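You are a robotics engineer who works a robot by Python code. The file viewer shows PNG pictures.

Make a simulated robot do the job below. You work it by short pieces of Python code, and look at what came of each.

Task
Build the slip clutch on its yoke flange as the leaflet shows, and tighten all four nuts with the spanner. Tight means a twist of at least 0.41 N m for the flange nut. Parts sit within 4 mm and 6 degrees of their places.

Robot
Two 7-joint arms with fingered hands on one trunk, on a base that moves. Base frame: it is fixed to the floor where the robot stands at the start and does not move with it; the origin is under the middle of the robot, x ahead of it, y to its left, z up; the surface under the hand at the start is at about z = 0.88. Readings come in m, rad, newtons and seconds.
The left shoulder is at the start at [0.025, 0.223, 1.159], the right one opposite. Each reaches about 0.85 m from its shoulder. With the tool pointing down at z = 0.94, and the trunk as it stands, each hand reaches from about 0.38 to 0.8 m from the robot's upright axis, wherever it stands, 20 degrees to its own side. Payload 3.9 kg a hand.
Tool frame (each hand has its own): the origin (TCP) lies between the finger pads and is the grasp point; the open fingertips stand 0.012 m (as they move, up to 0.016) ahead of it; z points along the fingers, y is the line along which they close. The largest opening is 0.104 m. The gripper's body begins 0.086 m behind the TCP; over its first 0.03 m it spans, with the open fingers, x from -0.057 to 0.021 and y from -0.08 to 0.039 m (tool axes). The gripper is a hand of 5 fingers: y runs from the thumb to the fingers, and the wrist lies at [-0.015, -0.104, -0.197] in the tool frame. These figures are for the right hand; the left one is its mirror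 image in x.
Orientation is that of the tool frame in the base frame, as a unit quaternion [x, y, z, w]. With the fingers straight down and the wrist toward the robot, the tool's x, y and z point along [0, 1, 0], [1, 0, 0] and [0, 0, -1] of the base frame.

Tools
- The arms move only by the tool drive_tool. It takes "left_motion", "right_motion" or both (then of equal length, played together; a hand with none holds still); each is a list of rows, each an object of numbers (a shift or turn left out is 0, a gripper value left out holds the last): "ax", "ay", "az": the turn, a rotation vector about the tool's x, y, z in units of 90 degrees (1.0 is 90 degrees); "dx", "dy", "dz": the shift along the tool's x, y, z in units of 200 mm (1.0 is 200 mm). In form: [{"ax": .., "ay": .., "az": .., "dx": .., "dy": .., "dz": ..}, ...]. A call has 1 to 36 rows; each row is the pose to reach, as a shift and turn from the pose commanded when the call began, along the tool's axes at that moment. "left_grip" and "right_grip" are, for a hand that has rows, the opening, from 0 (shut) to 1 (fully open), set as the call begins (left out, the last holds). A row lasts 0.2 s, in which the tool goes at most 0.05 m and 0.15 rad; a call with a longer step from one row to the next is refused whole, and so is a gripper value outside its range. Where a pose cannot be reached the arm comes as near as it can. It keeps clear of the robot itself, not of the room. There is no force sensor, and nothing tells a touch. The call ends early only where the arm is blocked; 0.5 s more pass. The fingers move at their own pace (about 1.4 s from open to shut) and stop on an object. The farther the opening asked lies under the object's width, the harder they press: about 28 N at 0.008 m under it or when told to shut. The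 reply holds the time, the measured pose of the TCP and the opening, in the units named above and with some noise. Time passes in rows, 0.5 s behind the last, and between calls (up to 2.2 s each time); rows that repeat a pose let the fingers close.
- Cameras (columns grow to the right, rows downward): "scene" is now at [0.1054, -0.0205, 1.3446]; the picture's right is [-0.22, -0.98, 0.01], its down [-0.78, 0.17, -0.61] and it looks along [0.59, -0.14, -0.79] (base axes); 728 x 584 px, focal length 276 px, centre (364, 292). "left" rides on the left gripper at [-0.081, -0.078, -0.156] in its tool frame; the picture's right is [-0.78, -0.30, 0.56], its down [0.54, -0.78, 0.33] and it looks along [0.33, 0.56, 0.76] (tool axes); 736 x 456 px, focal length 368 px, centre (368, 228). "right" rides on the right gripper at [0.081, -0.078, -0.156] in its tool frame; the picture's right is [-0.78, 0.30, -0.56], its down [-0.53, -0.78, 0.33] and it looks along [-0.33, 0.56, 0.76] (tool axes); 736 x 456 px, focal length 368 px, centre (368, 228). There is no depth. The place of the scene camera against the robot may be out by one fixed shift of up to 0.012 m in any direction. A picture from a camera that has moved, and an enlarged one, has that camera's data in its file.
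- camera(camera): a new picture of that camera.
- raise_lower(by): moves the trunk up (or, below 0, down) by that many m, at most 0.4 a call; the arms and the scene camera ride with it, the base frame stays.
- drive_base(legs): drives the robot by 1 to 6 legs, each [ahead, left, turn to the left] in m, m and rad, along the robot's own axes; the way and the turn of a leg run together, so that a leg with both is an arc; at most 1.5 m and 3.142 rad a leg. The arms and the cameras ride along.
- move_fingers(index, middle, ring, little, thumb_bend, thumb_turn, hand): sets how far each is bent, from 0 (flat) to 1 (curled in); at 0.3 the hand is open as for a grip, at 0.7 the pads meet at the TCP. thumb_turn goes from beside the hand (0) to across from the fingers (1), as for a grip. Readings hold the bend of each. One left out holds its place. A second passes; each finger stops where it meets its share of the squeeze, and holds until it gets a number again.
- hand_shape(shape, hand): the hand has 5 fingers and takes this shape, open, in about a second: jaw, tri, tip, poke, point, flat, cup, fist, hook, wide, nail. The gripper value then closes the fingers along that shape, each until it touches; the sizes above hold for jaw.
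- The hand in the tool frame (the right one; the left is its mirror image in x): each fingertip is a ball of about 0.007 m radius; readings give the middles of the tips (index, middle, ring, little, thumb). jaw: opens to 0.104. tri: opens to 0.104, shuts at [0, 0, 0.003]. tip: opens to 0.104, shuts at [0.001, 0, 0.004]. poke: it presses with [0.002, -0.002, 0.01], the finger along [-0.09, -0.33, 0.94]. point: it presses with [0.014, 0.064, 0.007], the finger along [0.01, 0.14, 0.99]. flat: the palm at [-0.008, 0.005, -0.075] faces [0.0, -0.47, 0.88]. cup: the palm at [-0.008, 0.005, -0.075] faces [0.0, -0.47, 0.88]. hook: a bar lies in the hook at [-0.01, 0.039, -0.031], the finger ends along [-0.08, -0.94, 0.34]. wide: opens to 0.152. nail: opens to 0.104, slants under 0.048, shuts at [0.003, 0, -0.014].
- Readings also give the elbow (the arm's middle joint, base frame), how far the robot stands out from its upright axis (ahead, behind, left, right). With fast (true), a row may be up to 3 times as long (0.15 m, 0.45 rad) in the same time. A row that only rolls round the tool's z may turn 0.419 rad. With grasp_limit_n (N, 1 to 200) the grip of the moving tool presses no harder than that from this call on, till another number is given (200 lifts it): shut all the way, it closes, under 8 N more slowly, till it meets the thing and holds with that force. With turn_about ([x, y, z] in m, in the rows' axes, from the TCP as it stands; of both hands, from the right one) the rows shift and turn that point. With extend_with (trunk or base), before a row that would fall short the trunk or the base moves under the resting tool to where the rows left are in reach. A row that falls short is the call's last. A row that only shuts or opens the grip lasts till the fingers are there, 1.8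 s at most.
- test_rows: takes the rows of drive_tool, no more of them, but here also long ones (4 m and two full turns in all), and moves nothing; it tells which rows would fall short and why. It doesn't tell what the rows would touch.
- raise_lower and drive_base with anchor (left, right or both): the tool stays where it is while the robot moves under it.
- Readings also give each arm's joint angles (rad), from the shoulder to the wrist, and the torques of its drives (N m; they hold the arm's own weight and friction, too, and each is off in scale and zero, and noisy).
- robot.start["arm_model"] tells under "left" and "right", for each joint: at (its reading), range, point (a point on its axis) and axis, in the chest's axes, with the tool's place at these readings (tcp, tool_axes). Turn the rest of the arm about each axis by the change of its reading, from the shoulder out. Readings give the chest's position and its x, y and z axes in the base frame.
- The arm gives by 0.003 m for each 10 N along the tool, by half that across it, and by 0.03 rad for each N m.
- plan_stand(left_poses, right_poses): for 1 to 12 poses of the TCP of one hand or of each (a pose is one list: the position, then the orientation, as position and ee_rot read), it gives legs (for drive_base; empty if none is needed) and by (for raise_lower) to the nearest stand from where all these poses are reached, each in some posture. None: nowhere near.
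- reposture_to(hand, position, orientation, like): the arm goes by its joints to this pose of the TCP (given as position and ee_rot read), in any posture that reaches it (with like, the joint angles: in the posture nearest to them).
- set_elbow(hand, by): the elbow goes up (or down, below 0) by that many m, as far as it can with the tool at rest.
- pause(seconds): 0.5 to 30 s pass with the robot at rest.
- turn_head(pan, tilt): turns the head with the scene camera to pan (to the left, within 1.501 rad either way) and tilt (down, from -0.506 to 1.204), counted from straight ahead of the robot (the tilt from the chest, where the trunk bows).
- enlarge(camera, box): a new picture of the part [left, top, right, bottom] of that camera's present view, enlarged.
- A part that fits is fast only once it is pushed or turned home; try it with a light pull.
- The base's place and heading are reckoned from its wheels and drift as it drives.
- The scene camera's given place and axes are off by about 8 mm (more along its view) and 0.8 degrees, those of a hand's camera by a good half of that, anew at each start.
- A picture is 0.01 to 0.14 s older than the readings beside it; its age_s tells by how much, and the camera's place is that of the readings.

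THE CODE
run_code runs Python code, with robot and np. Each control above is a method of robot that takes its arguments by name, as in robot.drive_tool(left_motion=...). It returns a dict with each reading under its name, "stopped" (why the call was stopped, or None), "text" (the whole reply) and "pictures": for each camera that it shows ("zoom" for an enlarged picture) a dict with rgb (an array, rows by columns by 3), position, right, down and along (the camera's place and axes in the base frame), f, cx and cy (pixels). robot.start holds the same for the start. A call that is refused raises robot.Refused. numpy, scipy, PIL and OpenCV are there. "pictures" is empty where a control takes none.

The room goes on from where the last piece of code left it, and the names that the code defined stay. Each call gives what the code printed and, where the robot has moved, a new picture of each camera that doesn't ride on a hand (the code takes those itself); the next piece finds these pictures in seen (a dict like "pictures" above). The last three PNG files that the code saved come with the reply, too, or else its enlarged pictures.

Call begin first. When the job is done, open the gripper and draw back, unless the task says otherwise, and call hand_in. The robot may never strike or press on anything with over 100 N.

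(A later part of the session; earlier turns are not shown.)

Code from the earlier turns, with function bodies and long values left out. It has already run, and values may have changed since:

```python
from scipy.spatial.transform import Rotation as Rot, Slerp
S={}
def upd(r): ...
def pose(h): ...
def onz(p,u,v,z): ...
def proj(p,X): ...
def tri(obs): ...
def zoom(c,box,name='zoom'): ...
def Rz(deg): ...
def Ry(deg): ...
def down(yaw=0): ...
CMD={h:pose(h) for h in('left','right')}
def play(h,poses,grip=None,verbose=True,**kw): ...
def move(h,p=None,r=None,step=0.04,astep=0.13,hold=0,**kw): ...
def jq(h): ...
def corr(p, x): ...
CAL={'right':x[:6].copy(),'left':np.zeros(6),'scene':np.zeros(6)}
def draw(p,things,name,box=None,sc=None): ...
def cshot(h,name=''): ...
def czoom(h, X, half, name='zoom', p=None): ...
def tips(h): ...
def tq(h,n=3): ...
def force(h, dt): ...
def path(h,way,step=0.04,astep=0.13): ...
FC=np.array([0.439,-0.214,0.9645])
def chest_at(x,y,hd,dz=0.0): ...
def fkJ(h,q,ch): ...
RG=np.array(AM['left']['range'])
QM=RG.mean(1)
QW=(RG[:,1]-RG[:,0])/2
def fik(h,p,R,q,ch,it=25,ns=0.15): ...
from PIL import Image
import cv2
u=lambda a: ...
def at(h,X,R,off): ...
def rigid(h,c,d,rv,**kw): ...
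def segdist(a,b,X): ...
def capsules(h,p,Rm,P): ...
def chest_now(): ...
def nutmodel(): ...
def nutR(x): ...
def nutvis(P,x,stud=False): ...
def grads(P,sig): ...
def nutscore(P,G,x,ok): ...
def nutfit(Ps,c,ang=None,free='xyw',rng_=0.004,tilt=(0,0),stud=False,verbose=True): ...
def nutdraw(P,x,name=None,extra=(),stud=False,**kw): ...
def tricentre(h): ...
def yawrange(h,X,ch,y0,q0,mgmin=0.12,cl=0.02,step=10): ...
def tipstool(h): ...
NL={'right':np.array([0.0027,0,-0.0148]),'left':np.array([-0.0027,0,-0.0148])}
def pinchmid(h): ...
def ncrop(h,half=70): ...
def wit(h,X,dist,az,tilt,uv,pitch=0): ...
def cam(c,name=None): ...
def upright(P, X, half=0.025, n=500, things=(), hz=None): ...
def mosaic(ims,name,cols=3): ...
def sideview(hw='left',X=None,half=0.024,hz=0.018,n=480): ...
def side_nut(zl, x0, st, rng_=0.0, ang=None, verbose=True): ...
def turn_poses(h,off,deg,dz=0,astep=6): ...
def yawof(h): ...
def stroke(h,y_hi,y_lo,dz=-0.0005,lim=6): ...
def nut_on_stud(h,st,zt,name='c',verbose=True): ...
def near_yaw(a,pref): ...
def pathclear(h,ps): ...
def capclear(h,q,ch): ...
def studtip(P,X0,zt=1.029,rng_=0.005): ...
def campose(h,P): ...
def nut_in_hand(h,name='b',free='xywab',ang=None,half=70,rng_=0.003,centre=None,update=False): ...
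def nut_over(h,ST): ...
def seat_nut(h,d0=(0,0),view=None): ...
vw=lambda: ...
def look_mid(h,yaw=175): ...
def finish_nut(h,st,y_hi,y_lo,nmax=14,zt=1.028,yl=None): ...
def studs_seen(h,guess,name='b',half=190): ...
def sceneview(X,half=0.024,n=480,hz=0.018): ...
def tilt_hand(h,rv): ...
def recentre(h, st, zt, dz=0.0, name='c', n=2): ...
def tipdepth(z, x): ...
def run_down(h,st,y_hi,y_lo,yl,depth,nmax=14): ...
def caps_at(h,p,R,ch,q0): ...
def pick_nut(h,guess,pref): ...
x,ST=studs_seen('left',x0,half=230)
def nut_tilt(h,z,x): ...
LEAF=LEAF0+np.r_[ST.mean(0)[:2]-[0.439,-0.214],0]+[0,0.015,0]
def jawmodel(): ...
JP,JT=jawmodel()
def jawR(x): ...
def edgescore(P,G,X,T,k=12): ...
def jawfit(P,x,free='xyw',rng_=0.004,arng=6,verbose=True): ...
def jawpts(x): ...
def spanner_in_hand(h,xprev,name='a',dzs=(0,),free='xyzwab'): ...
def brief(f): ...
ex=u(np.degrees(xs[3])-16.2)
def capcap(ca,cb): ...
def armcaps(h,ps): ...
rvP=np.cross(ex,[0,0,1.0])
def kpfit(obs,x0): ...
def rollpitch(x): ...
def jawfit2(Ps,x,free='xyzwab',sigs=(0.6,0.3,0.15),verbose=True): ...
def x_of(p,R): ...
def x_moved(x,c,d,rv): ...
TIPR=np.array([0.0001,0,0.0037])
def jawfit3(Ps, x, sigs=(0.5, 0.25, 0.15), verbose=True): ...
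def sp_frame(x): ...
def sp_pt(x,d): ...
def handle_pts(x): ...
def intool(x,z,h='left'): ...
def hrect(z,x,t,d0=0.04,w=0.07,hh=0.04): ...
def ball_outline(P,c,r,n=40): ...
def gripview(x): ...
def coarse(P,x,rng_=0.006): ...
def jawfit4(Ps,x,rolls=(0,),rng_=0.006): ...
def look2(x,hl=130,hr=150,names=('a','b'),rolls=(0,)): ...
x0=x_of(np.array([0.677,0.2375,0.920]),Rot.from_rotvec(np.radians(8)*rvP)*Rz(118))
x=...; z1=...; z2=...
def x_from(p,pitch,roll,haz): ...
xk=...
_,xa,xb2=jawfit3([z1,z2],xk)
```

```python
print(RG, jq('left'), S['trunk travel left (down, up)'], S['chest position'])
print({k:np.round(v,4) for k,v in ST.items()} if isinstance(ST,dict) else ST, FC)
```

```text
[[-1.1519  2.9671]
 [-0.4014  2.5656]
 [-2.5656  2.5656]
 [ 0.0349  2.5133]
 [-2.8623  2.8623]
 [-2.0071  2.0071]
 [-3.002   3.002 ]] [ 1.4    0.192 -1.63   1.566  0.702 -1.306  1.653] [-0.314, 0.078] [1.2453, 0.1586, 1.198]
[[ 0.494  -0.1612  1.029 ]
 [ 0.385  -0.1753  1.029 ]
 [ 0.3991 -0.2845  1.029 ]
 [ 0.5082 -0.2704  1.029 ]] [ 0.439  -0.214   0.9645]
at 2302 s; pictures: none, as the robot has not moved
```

```python
CC=ST[:,:2].mean(0)
def clutch_cloud(ST):
    c=ST[:,:2].mean(0); pts=[]
    t=np.radians(np.arange(0,360,15))
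    for r,z in ((0.1,0.985),(0.08,0.985),(0.055,0.985),(0.035,0.999),(0.027,1.018),(0.015,1.018),(0.1,0.96)): pts+=[np.c_[c[0]+r*np.cos(t),c[1]+r*np.sin(t),np.full(len(t),z)]]
    t=np.radians(np.arange(0,360,45))
    for s in ST:
        for r,z in ((0.012,1.0),(0.012,1.0196),(0.0098,1.0276),(0.004,1.029)): pts+=[np.c_[s[0]+r*np.cos(t),s[1]+r*np.sin(t),np.full(len(t),z)]]
    return np.vstack(pts)
CL=clutch_cloud(ST)
def Tpose(h,N,phi,th,pitch=5,d=0.092):
    a=-(np.cos(np.radians(pitch))*u(phi)+[0,0,np.sin(np.radians(pitch))]); b=u(phi-90); n=np.cross(a,b)
    if h=='left': x=-a; y=b*np.cos(np.radians(th))-n*np.sin(np.radians(th))
    else: x=a; y=-b*np.cos(np.radians(th))-n*np.sin(np.radians(th))
    R=Rot.from_matrix(np.array([x,y,np.cross(x,y)]).T); return np.r_[N[:2],1.0236]-d*a-0.0045*b,R
def spclear(N,phi,pitch=5):
    P_=[np.r_[N[:2],1.0236]+d*(u(phi)+[0,0,np.tan(np.radians(pitch))]) for d in (0.03,0.19)]
    return segdist(P_[0],P_[1],LEAF)-0.014, segdist(P_[0],P_[1],CL[np.linalg.norm(CL[:,:2]-N[:2],axis=1)>0.02])-0.009
rng=np.random.default_rng(0)
def anyik(h,p,R,ch,n=5):
    best=None
    for k in range(n):
        q0=jq(h) if k==0 else QM+QW*rng.uniform(-0.7,0.7,7)
        q,e,P_=fik(h,p,R,q0,ch,it=35)
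        if e>0.002: continue
        mg=min((q-RG[:,0]).min(),(RG[:,1]-q).min()); c,C=ch; el=C.T@(P_[3]-c)
        if np.hypot(el[0],el[1])<0.22: continue
        pp,Rm,J,PP=fkJ(h,q,ch); cp=capsules(h,pp,Rm,PP)
        lc=min(segdist(a,b,LEAF)-r for a,b,r in cp); cc=min(segdist(a,b,CL)-r for a,b,r in cp); tz=min(min(a[2],b[2])-r for a,b,r in cp)-0.88
        sc=min(mg/5,lc-0.01,cc+0.01,tz)
        if best is None or sc>best[0]: best=(sc,q,mg,lc,cc)
    return best
import time; t_=time.time()
for h_ in ('left','right'):
  for i,nm in enumerate('ABCD'):
    s=''
    for phi in range(-180,180,20):
        lc,cc=spclear(ST[i],phi)
        if lc<0.02 or cc<0.002: continue
        p,R=Tpose(h_,ST[i],phi,75); ok=[]
        for k,(bx,by,hd) in enumerate([(1.183,-0.152,143),(1.183,-0.152,186),(1.21,-0.45,150),(1.21,-0.45,186),(1.16,0.05,215)]):
            r=anyik(h_,p,R,chest_at(bx,by,hd,0.03),3)
            if r and r[0]>0.015: ok.append(k)
        if ok: s+=f' {phi}:{"".join(map(str,ok))}'
    print(h_,nm,s,round(time.time()-t_))
```

```text
left A  -20:02 0:012 20:012 3
left B  6
left C  -20:0 9
left D  -40:02 -20:02 0:012 20:01 40:024 60:0124 12
right A  15
right B  17
right C  -80:3 20
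right D  -120:3 -60:13 -40:1234 -20:13 23
at 2302 s; pictures: none, as the robot has not moved
```

```python
h='left'
t0=tq(h,2)
rc=sp_pt(xa,0.187); a_,b_,n_=sp_frame(xa); axp=np.cross(a_,[0,0,1.0]); axp/=np.linalg.norm(axp)
rigid(h,rc,np.zeros(3),-np.radians(9)*axp,step=0.006,astep=0.04); print(tips(h)[[0,1,4]],force(h,tq(h,2)-t0).round(1))
rigid(h,rc,np.zeros(3),-np.radians(2)*axp,step=0.006,astep=0.04); print(tips(h)[[0,1,4]],force(h,tq(h,2)-t0).round(1))
P2=cshot('right','a')
for g in (0.10,0.15,0.2,0.26,0.36):
    play(h,[CMD[h]],grip=g,verbose=False)
P2=cshot('right','b'); P1=cshot('left','c')
```

```text
left at [0.6967 0.1552 0.8916] err mm [ 0.1 -0.5 -1.3] deg [ 0.1 -0.1  0.1] w 0.0035 t 2303.6
[[0.6886 0.1613 0.8884]
 [0.6921 0.1459 0.8897]
 [0.7045 0.158  0.8895]] [-0.4  0.9 -0.8]
left at [0.6967 0.1571 0.8914] err mm [0.  1.6 2. ] deg [-0.1  0.2  0.1] w 0.0035 t 2304.6
[[0.6905 0.1646 0.8875]
 [0.6921 0.1477 0.8898]
 [0.7049 0.1584 0.8901]] [-0.8  0.7  3. ]
at 2310 s; pictures: scene, a.png, b.png, c.png
```

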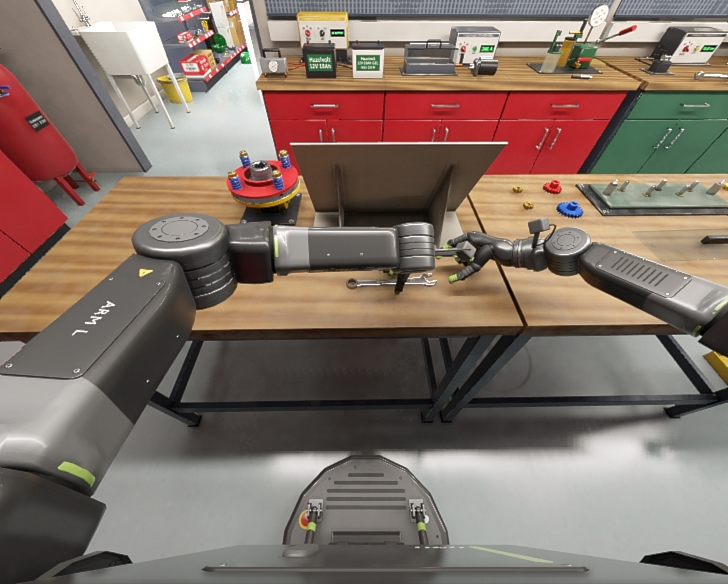

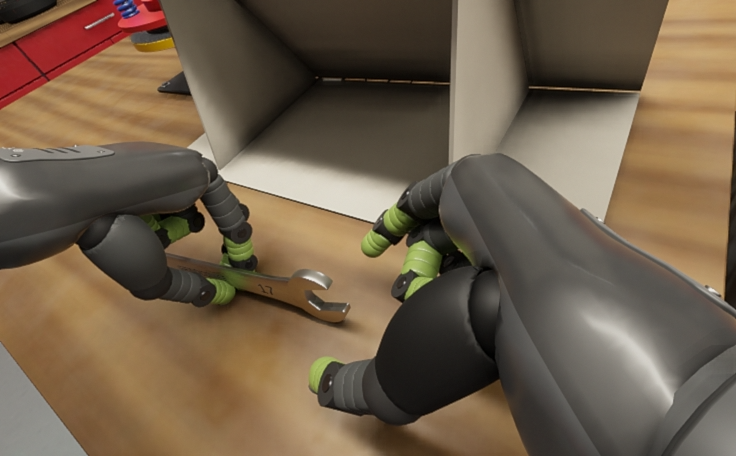

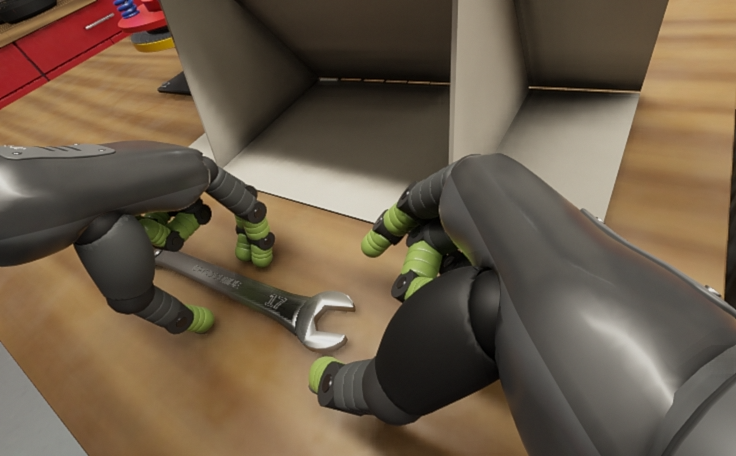

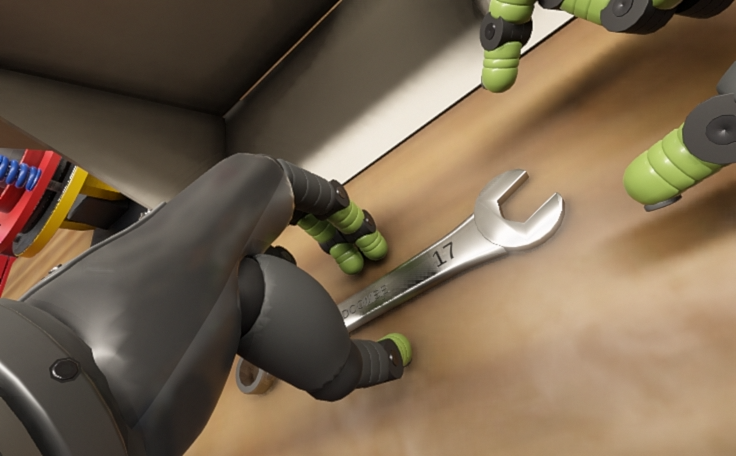

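```python
move('left',CMD['left'][0]+[0,0,0.03],step=0.01)
move('right',CMD['right'][0]+0.03*ex+[0,0,0.02],step=0.02)
x0=np.array([0.680,0.240,0.8868,np.radians(118),0,0])
z=czoom('left',x0[:3],110,''); x0[:3]=onz(z,*proj(z,coarse(z,x0,0.012)[1]),0.8868); xs=jawfit(z,x0,'xyw',rng_=0.002); draw(z,[jawpts(xs)],'a',sc=1)
ex=u(np.degrees(xs[3])-16.2); ey=u(np.degrees(xs[3])-16.2-90); yl=np.degrees(xs[3])-16.2+90; rvP=np.cross(ex,[0,0,1.0])
G1=xs[:3]+0.0045*ey-0.068*ex; Rl=down(yl)
upd(robot.hand_shape(shape='nail',hand='left'))
move(h,at(h,np.r_[G1[:2],0.915],Rl,NL[h]),Rl,step=0.02,grip=0.28)
move(h,at(h,np.r_[G1[:2],0.900],Rl,NL[h]),Rl,step=0.01)
print(pinchmid(h)-G1)
z=czoom('left',G1,110,'b')
```

```text
left at [0.6966 0.1566 0.921 ] err mm [-0.1  1.1  1.6] deg [0.  0.1 0.1] w 0.0355 t 2311.0
right at [0.6626 0.2965 0.944 ] err mm [-3.2 -0.1  0.3] deg [-0.1 -0.  -0.3] w 0.0591 t 2311.7
jaw [0.6771 0.2381 0.8868] az 116.8 tilt [0. 0.] score 0.604
left at [0.6949 0.1713 0.9011] err mm [0.4 1.9 0.9] deg [-0.1  0.2 -0.3] w 0.0527 t 2313.5
left at [0.6953 0.1694 0.8865] err mm [ 0.8 -0.   1.3] deg [-0.1  0.2 -0.3] w 0.0291 t 2314.8
[ 0.0014 -0.0008  0.014 ]
at 2315 s; pictures: scene, a.png, b.png
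```

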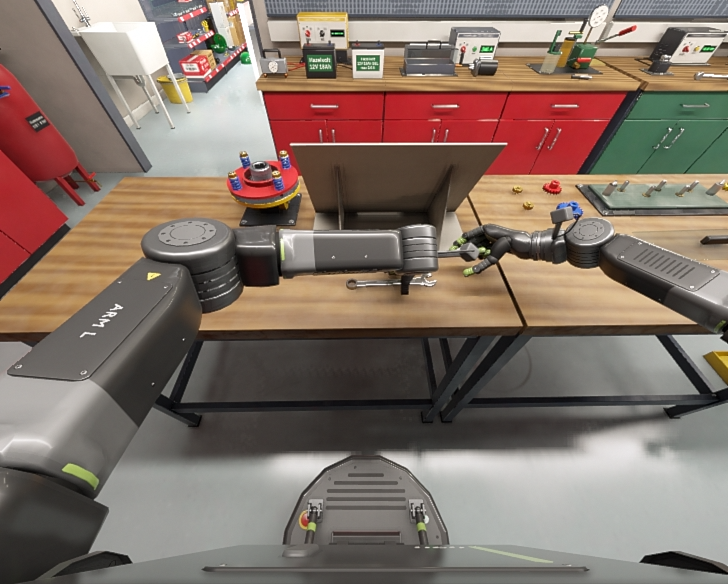

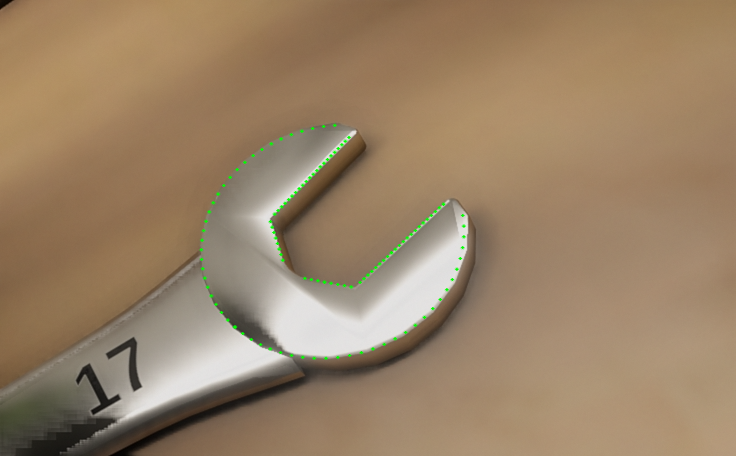

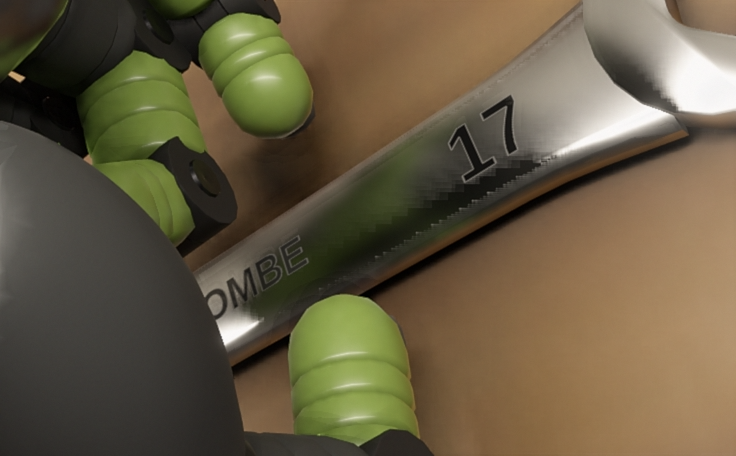

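```python
t0=tq(h,2)
move(h,CMD[h][0]+[-0.0006,0,-0.0125],step=0.005,verbose=False)
for k in range(4):
    f=force(h,tq(h,2)-t0); print(pinchmid(h).round(4),f.round(1))
    if f[2]>2.0: break
    move(h,CMD[h][0]+[0,0,-0.0012],step=0.003,verbose=False)
play(h,[CMD[h]],grip=0.0,grasp_limit_n=6); play(h,[CMD[h]]*2)
PIV=np.r_[(xs[:3]+0.0045*ey-0.199*ex)[:2],0.880]
rigid(h,PIV,np.zeros(3),np.radians(12.5)*rvP,step=0.006,astep=0.03)
cH=pinchmid(h)-[0,0,0.006]; ax=Rot.from_rotvec(np.radians(10)*rvP).apply(ex)
rigid(h,cH,np.zeros(3),-np.radians(14)*ax,step=0.006,astep=0.05)
x0=x_moved(xs,PIV,np.zeros(3),np.radians(10.5)*rvP)+[0.002,0,0,0,0,0]
xa,xb2,z1,z2=look2(x0,rolls=(-8,0,8))
```

```text
[0.6936 0.1714 0.8881] [ 0.4 -0.3  0.4]
[0.6928 0.1712 0.8874] [-0.5 -0.1  1. ]
[0.6927 0.171  0.8869] [-0.5 -0.7  4.2]
left at [0.6921 0.1692 0.8736] err mm [-1.8 -0.2  3.3] deg [-0.1  0.2 -0.1] w 0.0171 t 2319.4
left at [0.6925 0.1693 0.8734] err mm [-1.4 -0.1  3.1] deg [-0.1  0.2 -0.1] w 0.0134 t 2320.3
left at [0.6931 0.1676 0.899 ] err mm [-1.1 -0.2  0.7] deg [ 0.1 -0.2 -0.1] w 0.0103 t 2322.3
left at [0.6957 0.1675 0.8986] err mm [-0.4 -0.7  0.3] deg [-0.   0.3 -0.1] w 0.0102 t 2323.9
jaw [0.6806 0.2337 0.9229] az 114.6 pitch,roll,haz [9.5, -1.1, 98.5] score 0.581
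at 2324 s; pictures: scene, a.png, b.png
```

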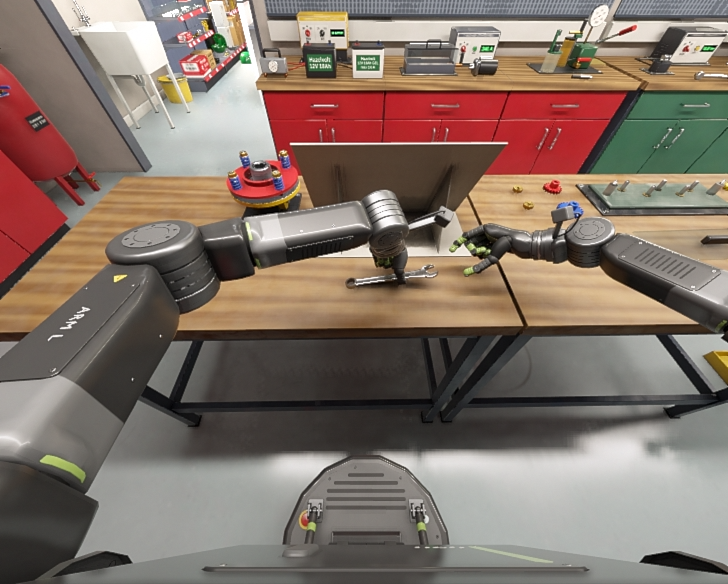

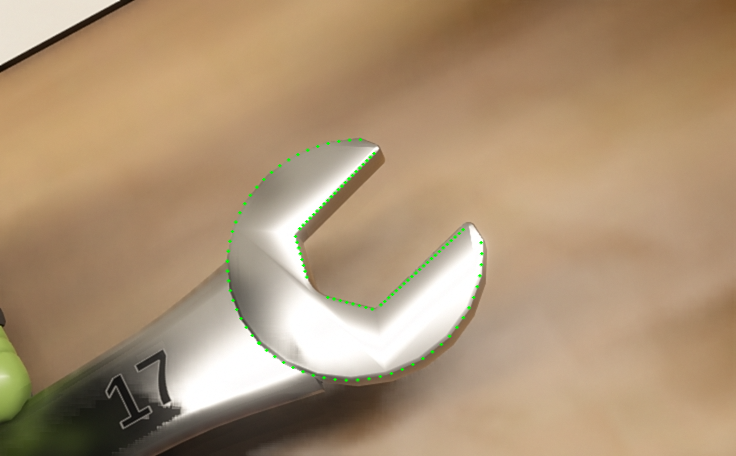

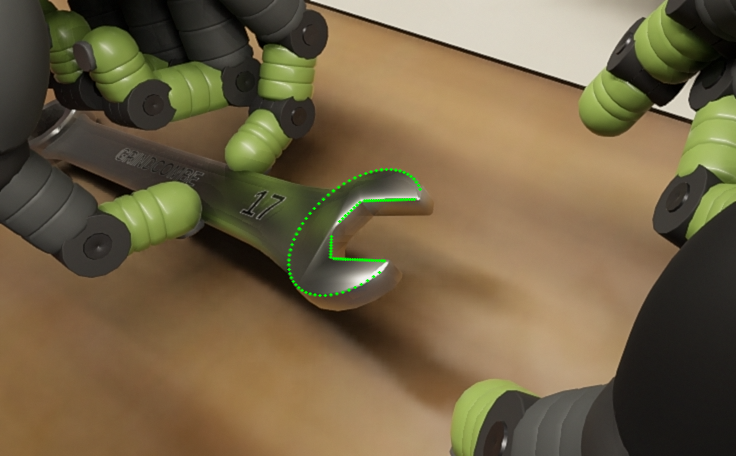

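```python
Hc=xb2[:3]+jawR(xb2).apply([-0.0046,0,-0.0036])
RR=down(199)*Ry(52)
off=pose('right')[0]-CMD['right'][0]
ps=path('right',[(at('right',Hc+0.035*ex+[0,0,0.008],RR,TIPR)-off,RR),(at('right',Hc+0.010*ex+[0,0,0.002],RR,TIPR)-off,RR)],0.015)
print(capcap(armcaps('left',[CMD['left']])[0],armcaps('right',ps)[0]))
play('right',ps)
for g in (0.44,None):
    xa,xb2,z1,z2=look2((xa+xb2)/2)
    pc,Rc=campose('right',z2); ht=Rc.inv().apply(xb2[:3]+jawR(xb2).apply([-0.0046,0,-0.0040])-pc); d=CMD['right'][1].apply(ht-TIPR); print('d',d.round(4))
    if g: move('right',CMD['right'][0]+d,step=0.008,grip=g)
if np.linalg.norm(d)<0.003:
    move('right',CMD['right'][0]+0.6*d,step=0.008,verbose=False)
    play('right',[CMD['right']],grip=0.0,grasp_limit_n=8); play('right',[CMD['right']]*2)
    xa,xb2,z1,z2=look2((xa+xb2)/2); print(tips('right')[[0,4]])
```

```text
(np.float64(0.045), (5, 7))
right at [0.6794 0.2437 0.923 ] err mm [-2.6  0.9  0.7] deg [0.1 0.1 0.1] w 0.0591 t 2325.4
jaw [0.6788 0.2337 0.9241] az 115.4 pitch,roll,haz [9.0, -4.8, 99.6] score 0.64
d [ 0.0013 -0.0087 -0.0017]
right at [0.6792 0.2357 0.9203] err mm [-4.   1.5 -0.4] deg [0.2 0.1 0.2] w 0.0455 t 2326.3
jaw [0.6793 0.2338 0.9233] az 115.6 pitch,roll,haz [8.7, -5.2, 99.8] score 0.676
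d [0.0006 0.0003 0.0005]
right at [0.6806 0.235  0.9209] err mm [-3.   0.6 -0.1] deg [0.1 0.1 0.2] w 0.0363 t 2328.1
right at [0.6807 0.2349 0.9208] err mm [-2.9  0.5 -0.2] deg [0.1 0.1 0.2] w 0.036 t 2328.8
jaw [0.6793 0.2337 0.9225] az 116.6 pitch,roll,haz [7.8, -5.1, 100.8] score 0.658
[[0.6586 0.2238 0.918 ]
 [0.704  0.2404 0.9189]]
at 2329 s; pictures: scene, a.png, b.png
```

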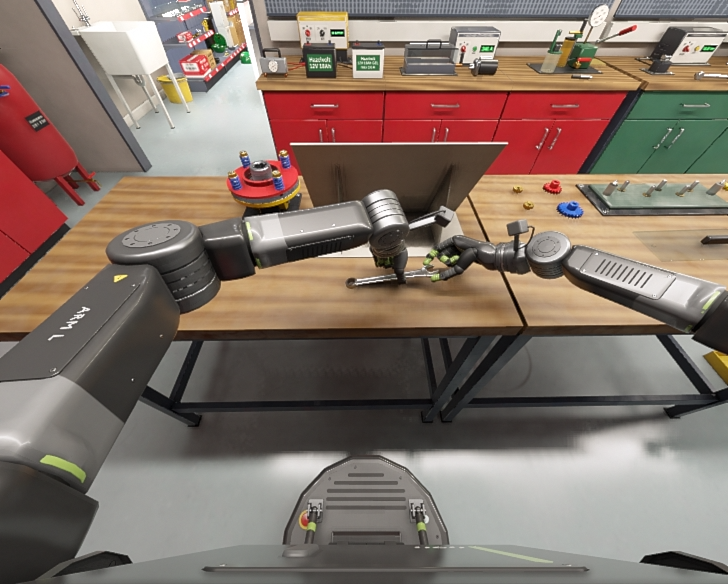

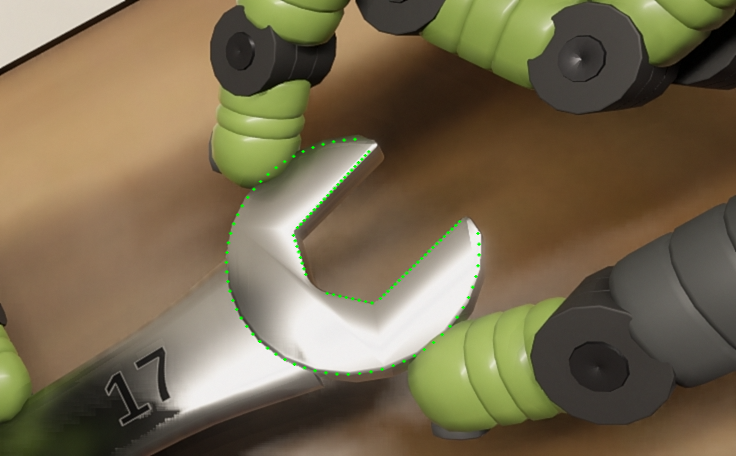

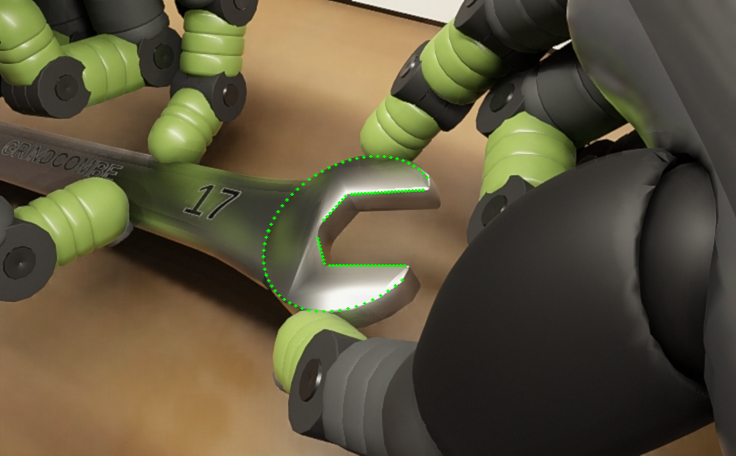

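```python
play('left',[CMD['left']],grip=0.33,verbose=False)
move('left',CMD['left'][0]+[0,0,0.02],step=0.01,verbose=False)
xa,xb2,z1,z2=look2((xa+xb2)/2); xm=(xa+xb2)/2
a_,b_,n_=sp_frame(xm); DG=0.092
RL=Rot.from_rotvec(np.radians(2.7)*a_)*Rot.from_matrix(np.array([-a_,b_,-n_]).T); G2=sp_pt(xm,DG); print(G2)
play('left',path('left',[(CMD['left'][0]+[0,0,0.02],CMD['left'][1]),(G2+0.04*n_,RL)],0.02,0.1))
upd(robot.hand_shape(shape='tri',hand='left'))
play('left',[CMD['left']],grip=0.30)
xa,xb2,z1,z2=look2((xa+xb2)/2)
pc,Rc=campose('left',z1); gt=Rc.inv().apply(sp_pt(xa,DG)-pc); print('grip point in left tool',gt.round(4))
move('left',CMD['left'][0]+CMD['left'][1].apply(gt-[0,-0.001,0.001]),step=0.012)
xa,xb2,z1,z2=look2((xa+xb2)/2,names=('','')); intool(xa,z1); print(S['right_width'],(tipstool('left')[[0,1,4]]*1000).round(1))
za,zb=gripview(xa)
```

```text
jaw [0.6794 0.2341 0.9223] az 116.7 pitch,roll,haz [8.2, -3.7, 100.7] score 0.652
[0.7009 0.1459 0.9062]
left at [0.7    0.1413 0.9469] err mm [0.6 1.5 1.2] deg [ 0.1 -0.1 -0.2] w 0.0344 t 2332.8
left at [0.7001 0.1414 0.9468] err mm [0.7 1.6 1.1] deg [ 0.2 -0.4 -0.3] w 0.032 t 2335.6
jaw [0.6796 0.2338 0.9221] az 116.7 pitch,roll,haz [8.1, -4.5, 100.9] score 0.677
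grip point in left tool [-0.0008 -0.002   0.0405]
left at [0.6997 0.1484 0.9076] err mm [-0.2  1.9  0.9] deg [ 0.1  0.1 -0.3] w 0.032 t 2336.9
jaw [0.681  0.2353 0.9241] az 115.4 pitch,roll,haz [9.7, -4.2, 99.6] score 0.648
  in tool: jaw mm [-91.6   3.1  -3.2] pitch up 1.4 roll -3.5 yaw -0.8 w 0.032 t 2336.9
0.0354 [[ -8.8  23.    3.6]
 [  9.5  23.2   2.4]
 [ -0.1 -24.    3.4]]
at 2337 s; pictures: scene, a.png, b.png
```

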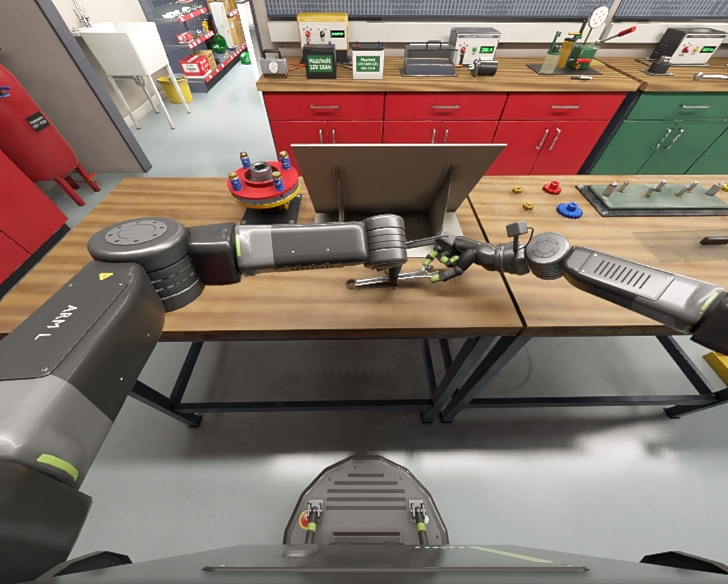

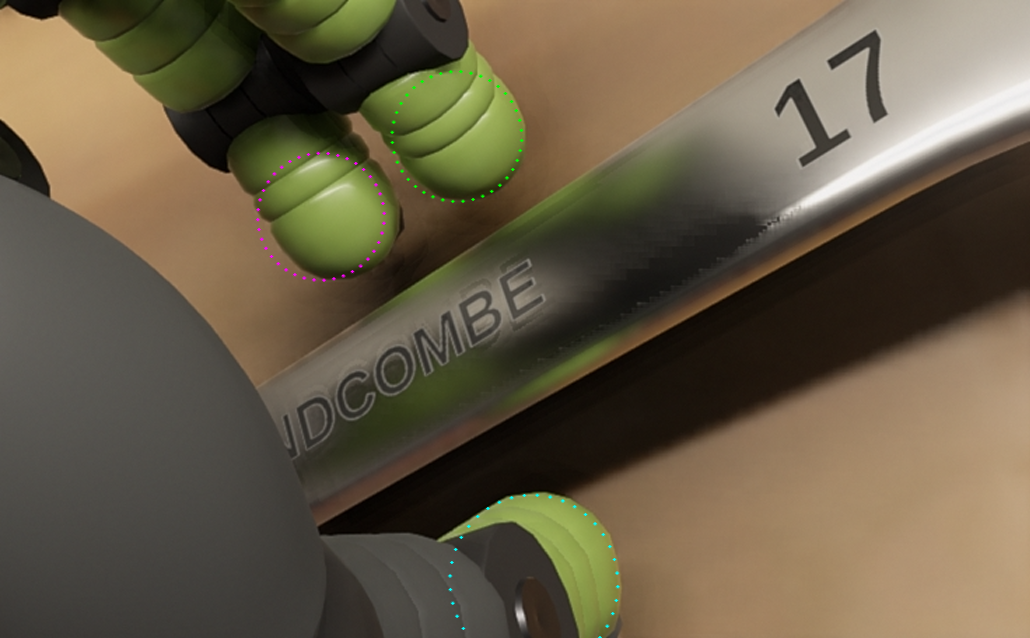

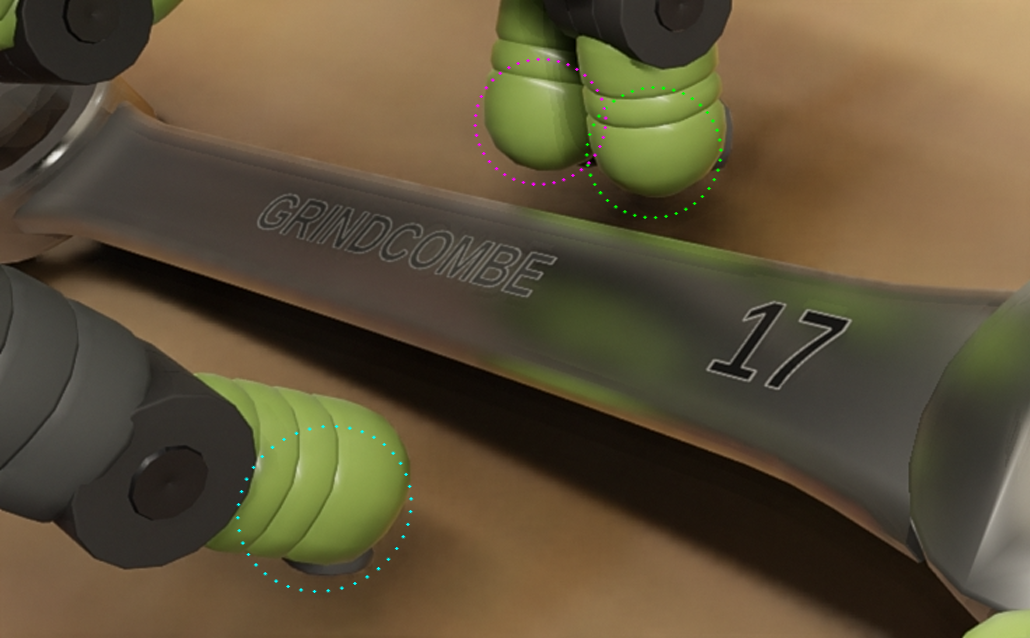

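```python
pc,Rc=campose('left',za)
for (l,r) in [((526,260),(552,276)),((542,299),(528,319)),((874,31),(848,339))]:
    X,e=tri([(za,l[0]/1.4,l[1]/1.4),(zb,r[0]/1.4,r[1]/1.4)]); print(X.round(4),e,'in tool',(Rc.inv().apply(X-pc)*1000).round(1))
print((tipstool('left')[[0,1,4]]*1000).round(1))
```

```text
[0.6953 0.1589 0.9095] [array([-1.5, -1.9]), array([-0.4,  2.4])] in tool [-12.9   4.   -0.6]
[0.6998 0.1597 0.9089] [array([-0.3, -0.4]), array([-0.1,  0.5])] in tool [-12.8  -0.6   0. ]
[0.6868 0.1988 0.9158] [array([-2.4, -2.9]), array([-0.6,  3.8])] in tool [-54.2   5.2  -1. ]
[[ -8.8  23.    3.6]
 [  9.5  23.2   2.4]
 [ -0.1 -24.    3.4]]
at 2337 s; pictures: none, as the robot has not moved
```

```python
move('left',CMD['left'][0]+CMD['left'][1].apply([0,0.002,0.0]),step=0.01,verbose=False)
play('left',[CMD['left']],grip=0.0,grasp_limit_n=10); play('left',[CMD['left']]*2)
xa,xb2,z1,z2=look2((xa+xb2)/2,names=('','')); intool(xa,z1); print(S['right_width'],(tipstool('left')[[0,1,4]]*1000).round(1))
za,zb=gripview(xa)
```

```text
left at [0.6972 0.1457 0.9066] err mm [-0.7 -0.4 -0.1] deg [ 0.1  0.1 -0.2] w 0.013 t 2339.1
left at [0.6972 0.1458 0.9066] err mm [-0.7 -0.3 -0.1] deg [ 0.1  0.1 -0.3] w 0.0129 t 2339.6
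jaw [0.68   0.2341 0.9223] az 116.0 pitch,roll,haz [9.1, -3.1, 100.0] score 0.649
  in tool: jaw mm [-92.5   1.5  -2.4] pitch up 0.8 roll -2.3 yaw -0.5 w 0.0129 t 2339.6
0.0354 [[ -9.3  11.8   4.1]
 [  9.8  12.3   4. ]
 [  0.2 -15.5   2.8]]
at 2340 s; pictures: scene, a.png, b.png
```

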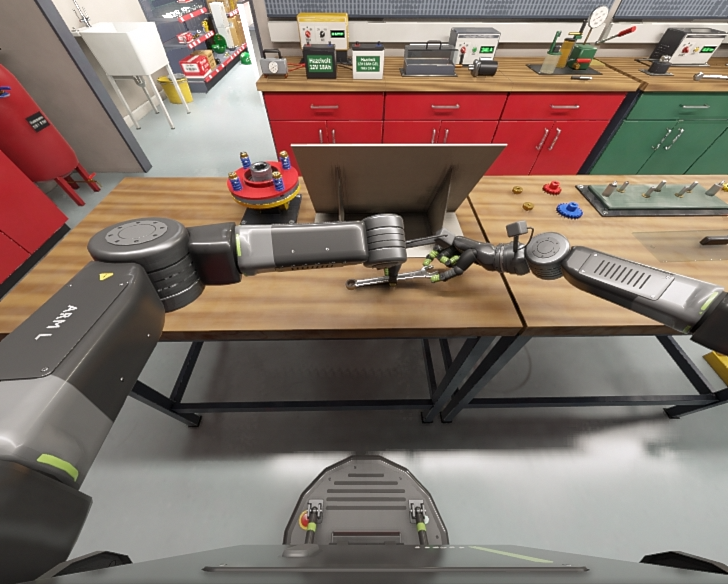

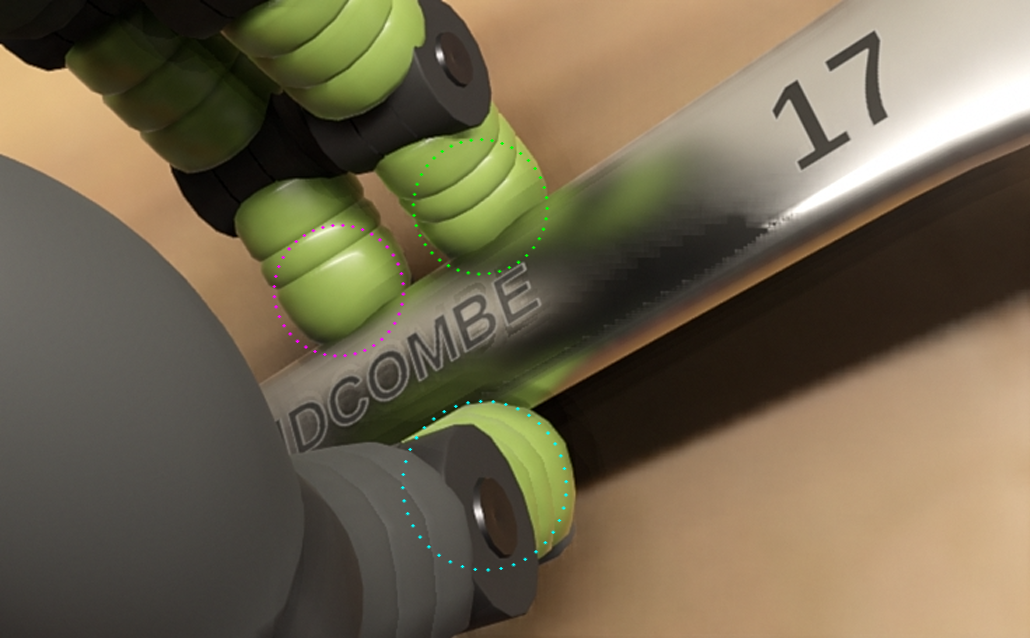

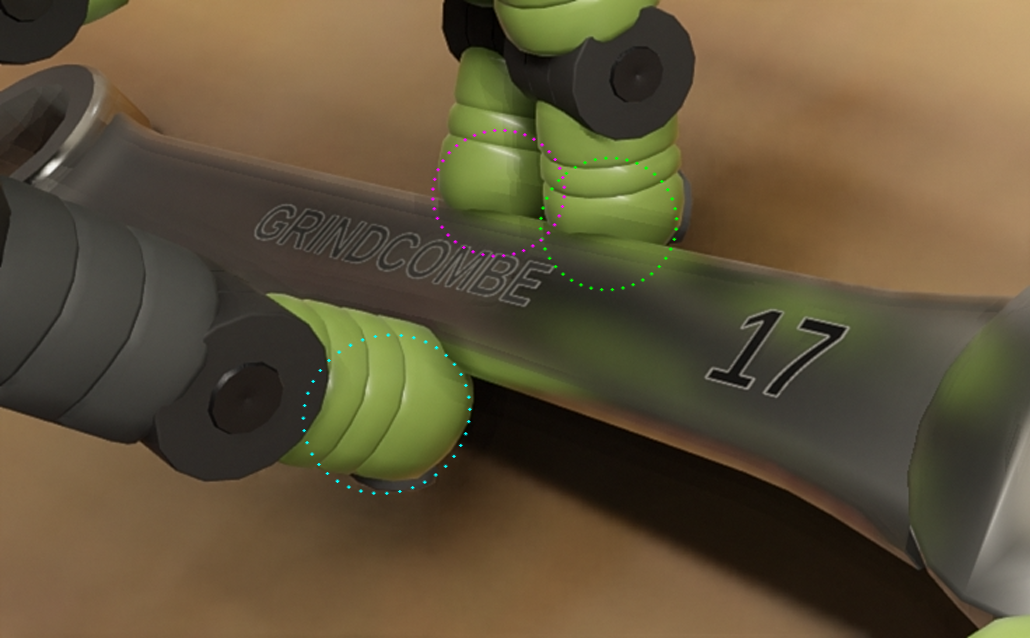

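```python
BOX=[330,150,610,324]
def lz(name=''):
    z=dict(zoom('left',BOX,name)); z['h']='left'; z['zoom']=True; return corr(z,CAL['left'])
play('right',[CMD['right']],grip=0.55)
move('right',CMD['right'][0]+0.02*ex+[0,0,0.003],step=0.015,verbose=False)
move('left',CMD['left'][0]+[0,0,0.007],step=0.004)
x=(xa+xb2)/2+[0,0,0.007,0,0,0]; ZS=[]
for k in range(3):
    xa,xb2,z1,z2=look2(x,names=('','')); intool(xa,z1); x=(xa+xb2)/2; ZS.append(lz())
    if k<2: upd(robot.pause(seconds=2))
print((tipstool('left')[[0,1,4]]*1000).round(1))
g=[cv2.cvtColor(z['rgb'],cv2.COLOR_RGB2GRAY) for z in ZS]
Image.fromarray(np.dstack([g[0],g[-1],g[-1]])).resize((1104,684),Image.BICUBIC).save('a.png')
```

```text
right at [0.6803 0.2353 0.9211] err mm [-3.3  0.9  0.1] deg [0.1 0.1 0.2] w 0.0567 t 2341.3
left at [0.6977 0.1455 0.9147] err mm [-0.2 -0.6  1. ] deg [ 0.1  0.1 -0.3] w 0.0131 t 2343.1
jaw [0.6795 0.2351 0.9315] az 115.5 pitch,roll,haz [9.2, -4.4, 99.6] score 0.593
  in tool: jaw mm [-92.6   0.8  -4.1] pitch up 0.9 roll -3.6 yaw -0.8 w 0.0131 t 2343.1
jaw [0.6806 0.2353 0.931 ] az 115.0 pitch,roll,haz [9.1, -3.2, 99.0] score 0.607
  in tool: jaw mm [-92.6  -0.3  -3.2] pitch up 0.8 roll -2.5 yaw -1.4 w 0.0119 t 2345.1
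jaw [0.6807 0.2353 0.9312] az 114.9 pitch,roll,haz [9.0, -3.4, 99.0] score 0.601
  in tool: jaw mm [-92.6  -0.3  -3.3] pitch up 0.8 roll -2.6 yaw -1.4 w 0.0119 t 2347.1
[[ -9.3  11.8   4.1]
 [  8.4  12.6   4.3]
 [ -0.7 -15.3   3.5]]
at 2347 s; pictures: scene, a.png
```

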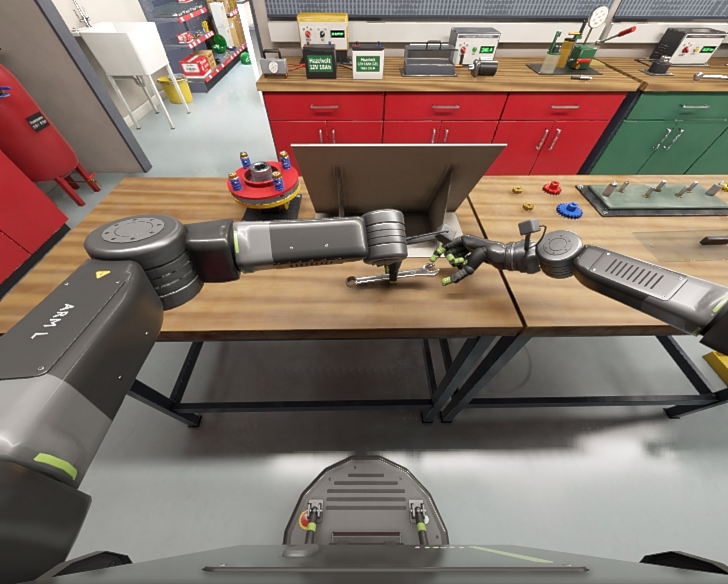

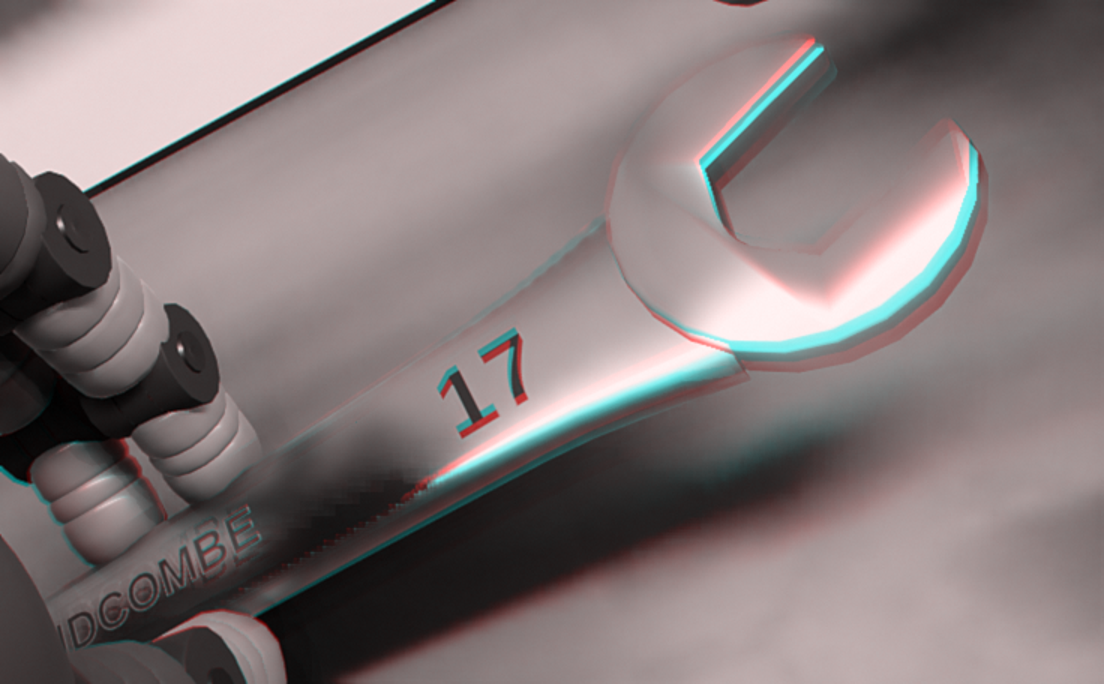

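```python
def watch(n,dt,name='a'):
    global xa,xb2,z1,z2
    Z=[lz()]
    for k in range(n):
        upd(robot.pause(seconds=dt))
        xa,xb2,z1,z2=look2((xa+xb2)/2,names=('','')); intool(xa,z1); Z.append(lz())
        if S['left_width']<0.009: break
    g=[cv2.cvtColor(z['rgb'],cv2.COLOR_RGB2GRAY) for z in Z]
    Image.fromarray(np.dstack([g[0],g[-1],g[-1]])).resize((1104,684),Image.BICUBIC).save(name+'.png'); print((tipstool('left')[[0,1,4]]*1000).round(1), S['left_bend'])
watch(4,4)
```

```text
jaw [0.6792 0.2352 0.9311] az 117.1 pitch,roll,haz [9.1, -3.9, 101.2] score 0.586
  in tool: jaw mm [-92.8   1.1  -3.3] pitch up 0.9 roll -2.9 yaw 0.8 w 0.0124 t 2351.1
jaw [0.6791 0.2354 0.9309] az 115.7 pitch,roll,haz [8.7, -4.0, 99.8] score 0.593
  in tool: jaw mm [-93.1   1.3  -2.9] pitch up 0.4 roll -3.2 yaw -0.6 w 0.0124 t 2355.1
jaw [0.679  0.2353 0.9307] az 116.1 pitch,roll,haz [8.3, -3.9, 100.2] score 0.598
  in tool: jaw mm [-93.1   1.4  -2.7] pitch up 0.1 roll -3.0 yaw -0.2 w 0.0124 t 2359.1
jaw [0.6779 0.2353 0.9287] az 116.5 pitch,roll,haz [7.3, -4.4, 100.6] score 0.61
  in tool: jaw mm [-92.6   2.4  -1. ] pitch up -1.0 roll -3.5 yaw 0.2 w 0.0111 t 2363.1
[[ -9.3  11.8   4.1]
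 [  8.4  12.6   4.3]
 [ -0.7 -15.3   3.5]] [0.65, 0.66, 1.0, 1.0, 0.64, 1.0]
at 2363 s; pictures: scene, a.png
```

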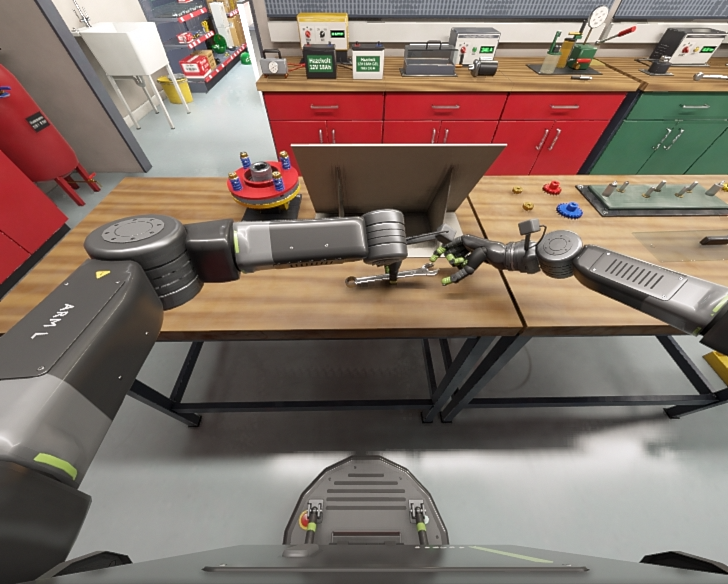

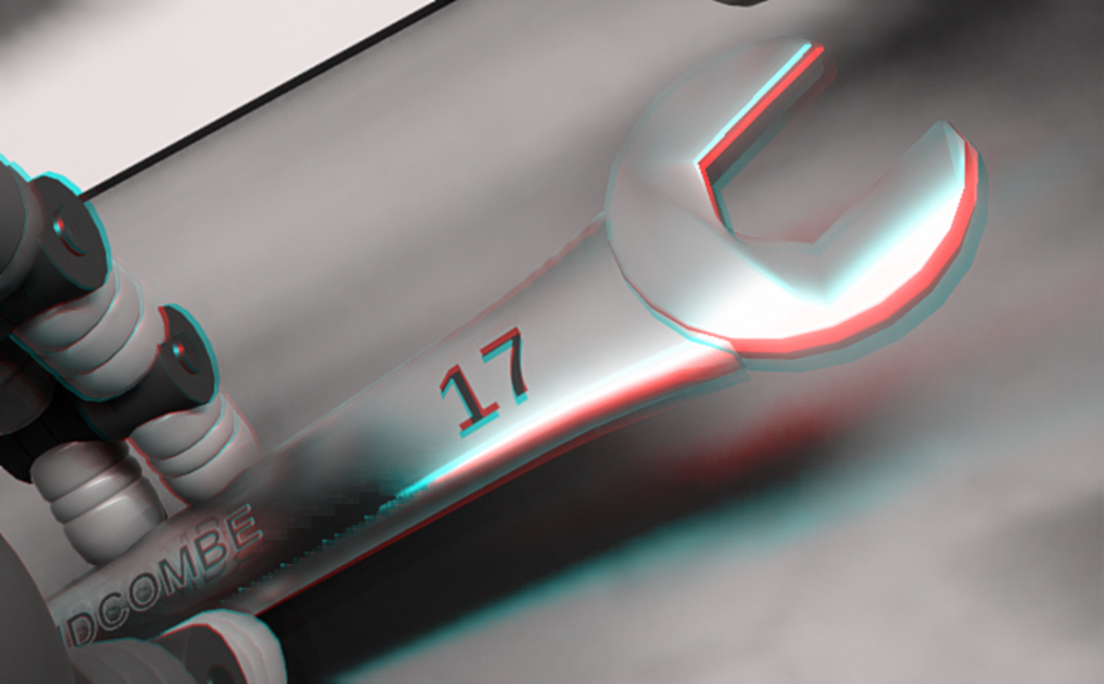

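```python
watch(5,6)
```

```text
jaw [0.6794 0.2355 0.9276] az 115.2 pitch,roll,haz [7.0, -4.5, 99.2] score 0.625
  in tool: jaw mm [-92.7   1.    0.3] pitch up -1.3 roll -3.7 yaw -1.2 w 0.0111 t 2369.1
jaw [0.6798 0.2353 0.9297] az 115.3 pitch,roll,haz [8.0, -4.9, 99.5] score 0.606
  in tool: jaw mm [-92.7   0.6  -1.8] pitch up -0.3 roll -4.1 yaw -0.9 w 0.013 t 2375.1
jaw [0.6812 0.2353 0.9308] az 114.5 pitch,roll,haz [8.7, -4.0, 98.6] score 0.603
  in tool: jaw mm [-92.5  -0.8  -2.9] pitch up 0.4 roll -3.3 yaw -1.8 w 0.0124 t 2381.1
jaw [0.6796 0.2353 0.9312] az 116.8 pitch,roll,haz [9.5, -3.6, 100.9] score 0.593
  in tool: jaw mm [-92.9   0.8  -3.4] pitch up 1.3 roll -2.6 yaw 0.4 w 0.0122 t 2387.1
jaw [0.6778 0.2347 0.9299] az 116.7 pitch,roll,haz [8.2, -4.5, 100.9] score 0.608
  in tool: jaw mm [-92.3   2.5  -2.1] pitch up -0.1 roll -3.4 yaw 0.4 w 0.0129 t 2393.1
[[ -9.1  12.5   4.2]
 [  8.7  12.    3.9]
 [ -1.2 -16.2   2.3]] [0.66, 0.66, 1.0, 1.0, 0.64, 1.0]
at 2393 s; pictures: scene, a.png
```

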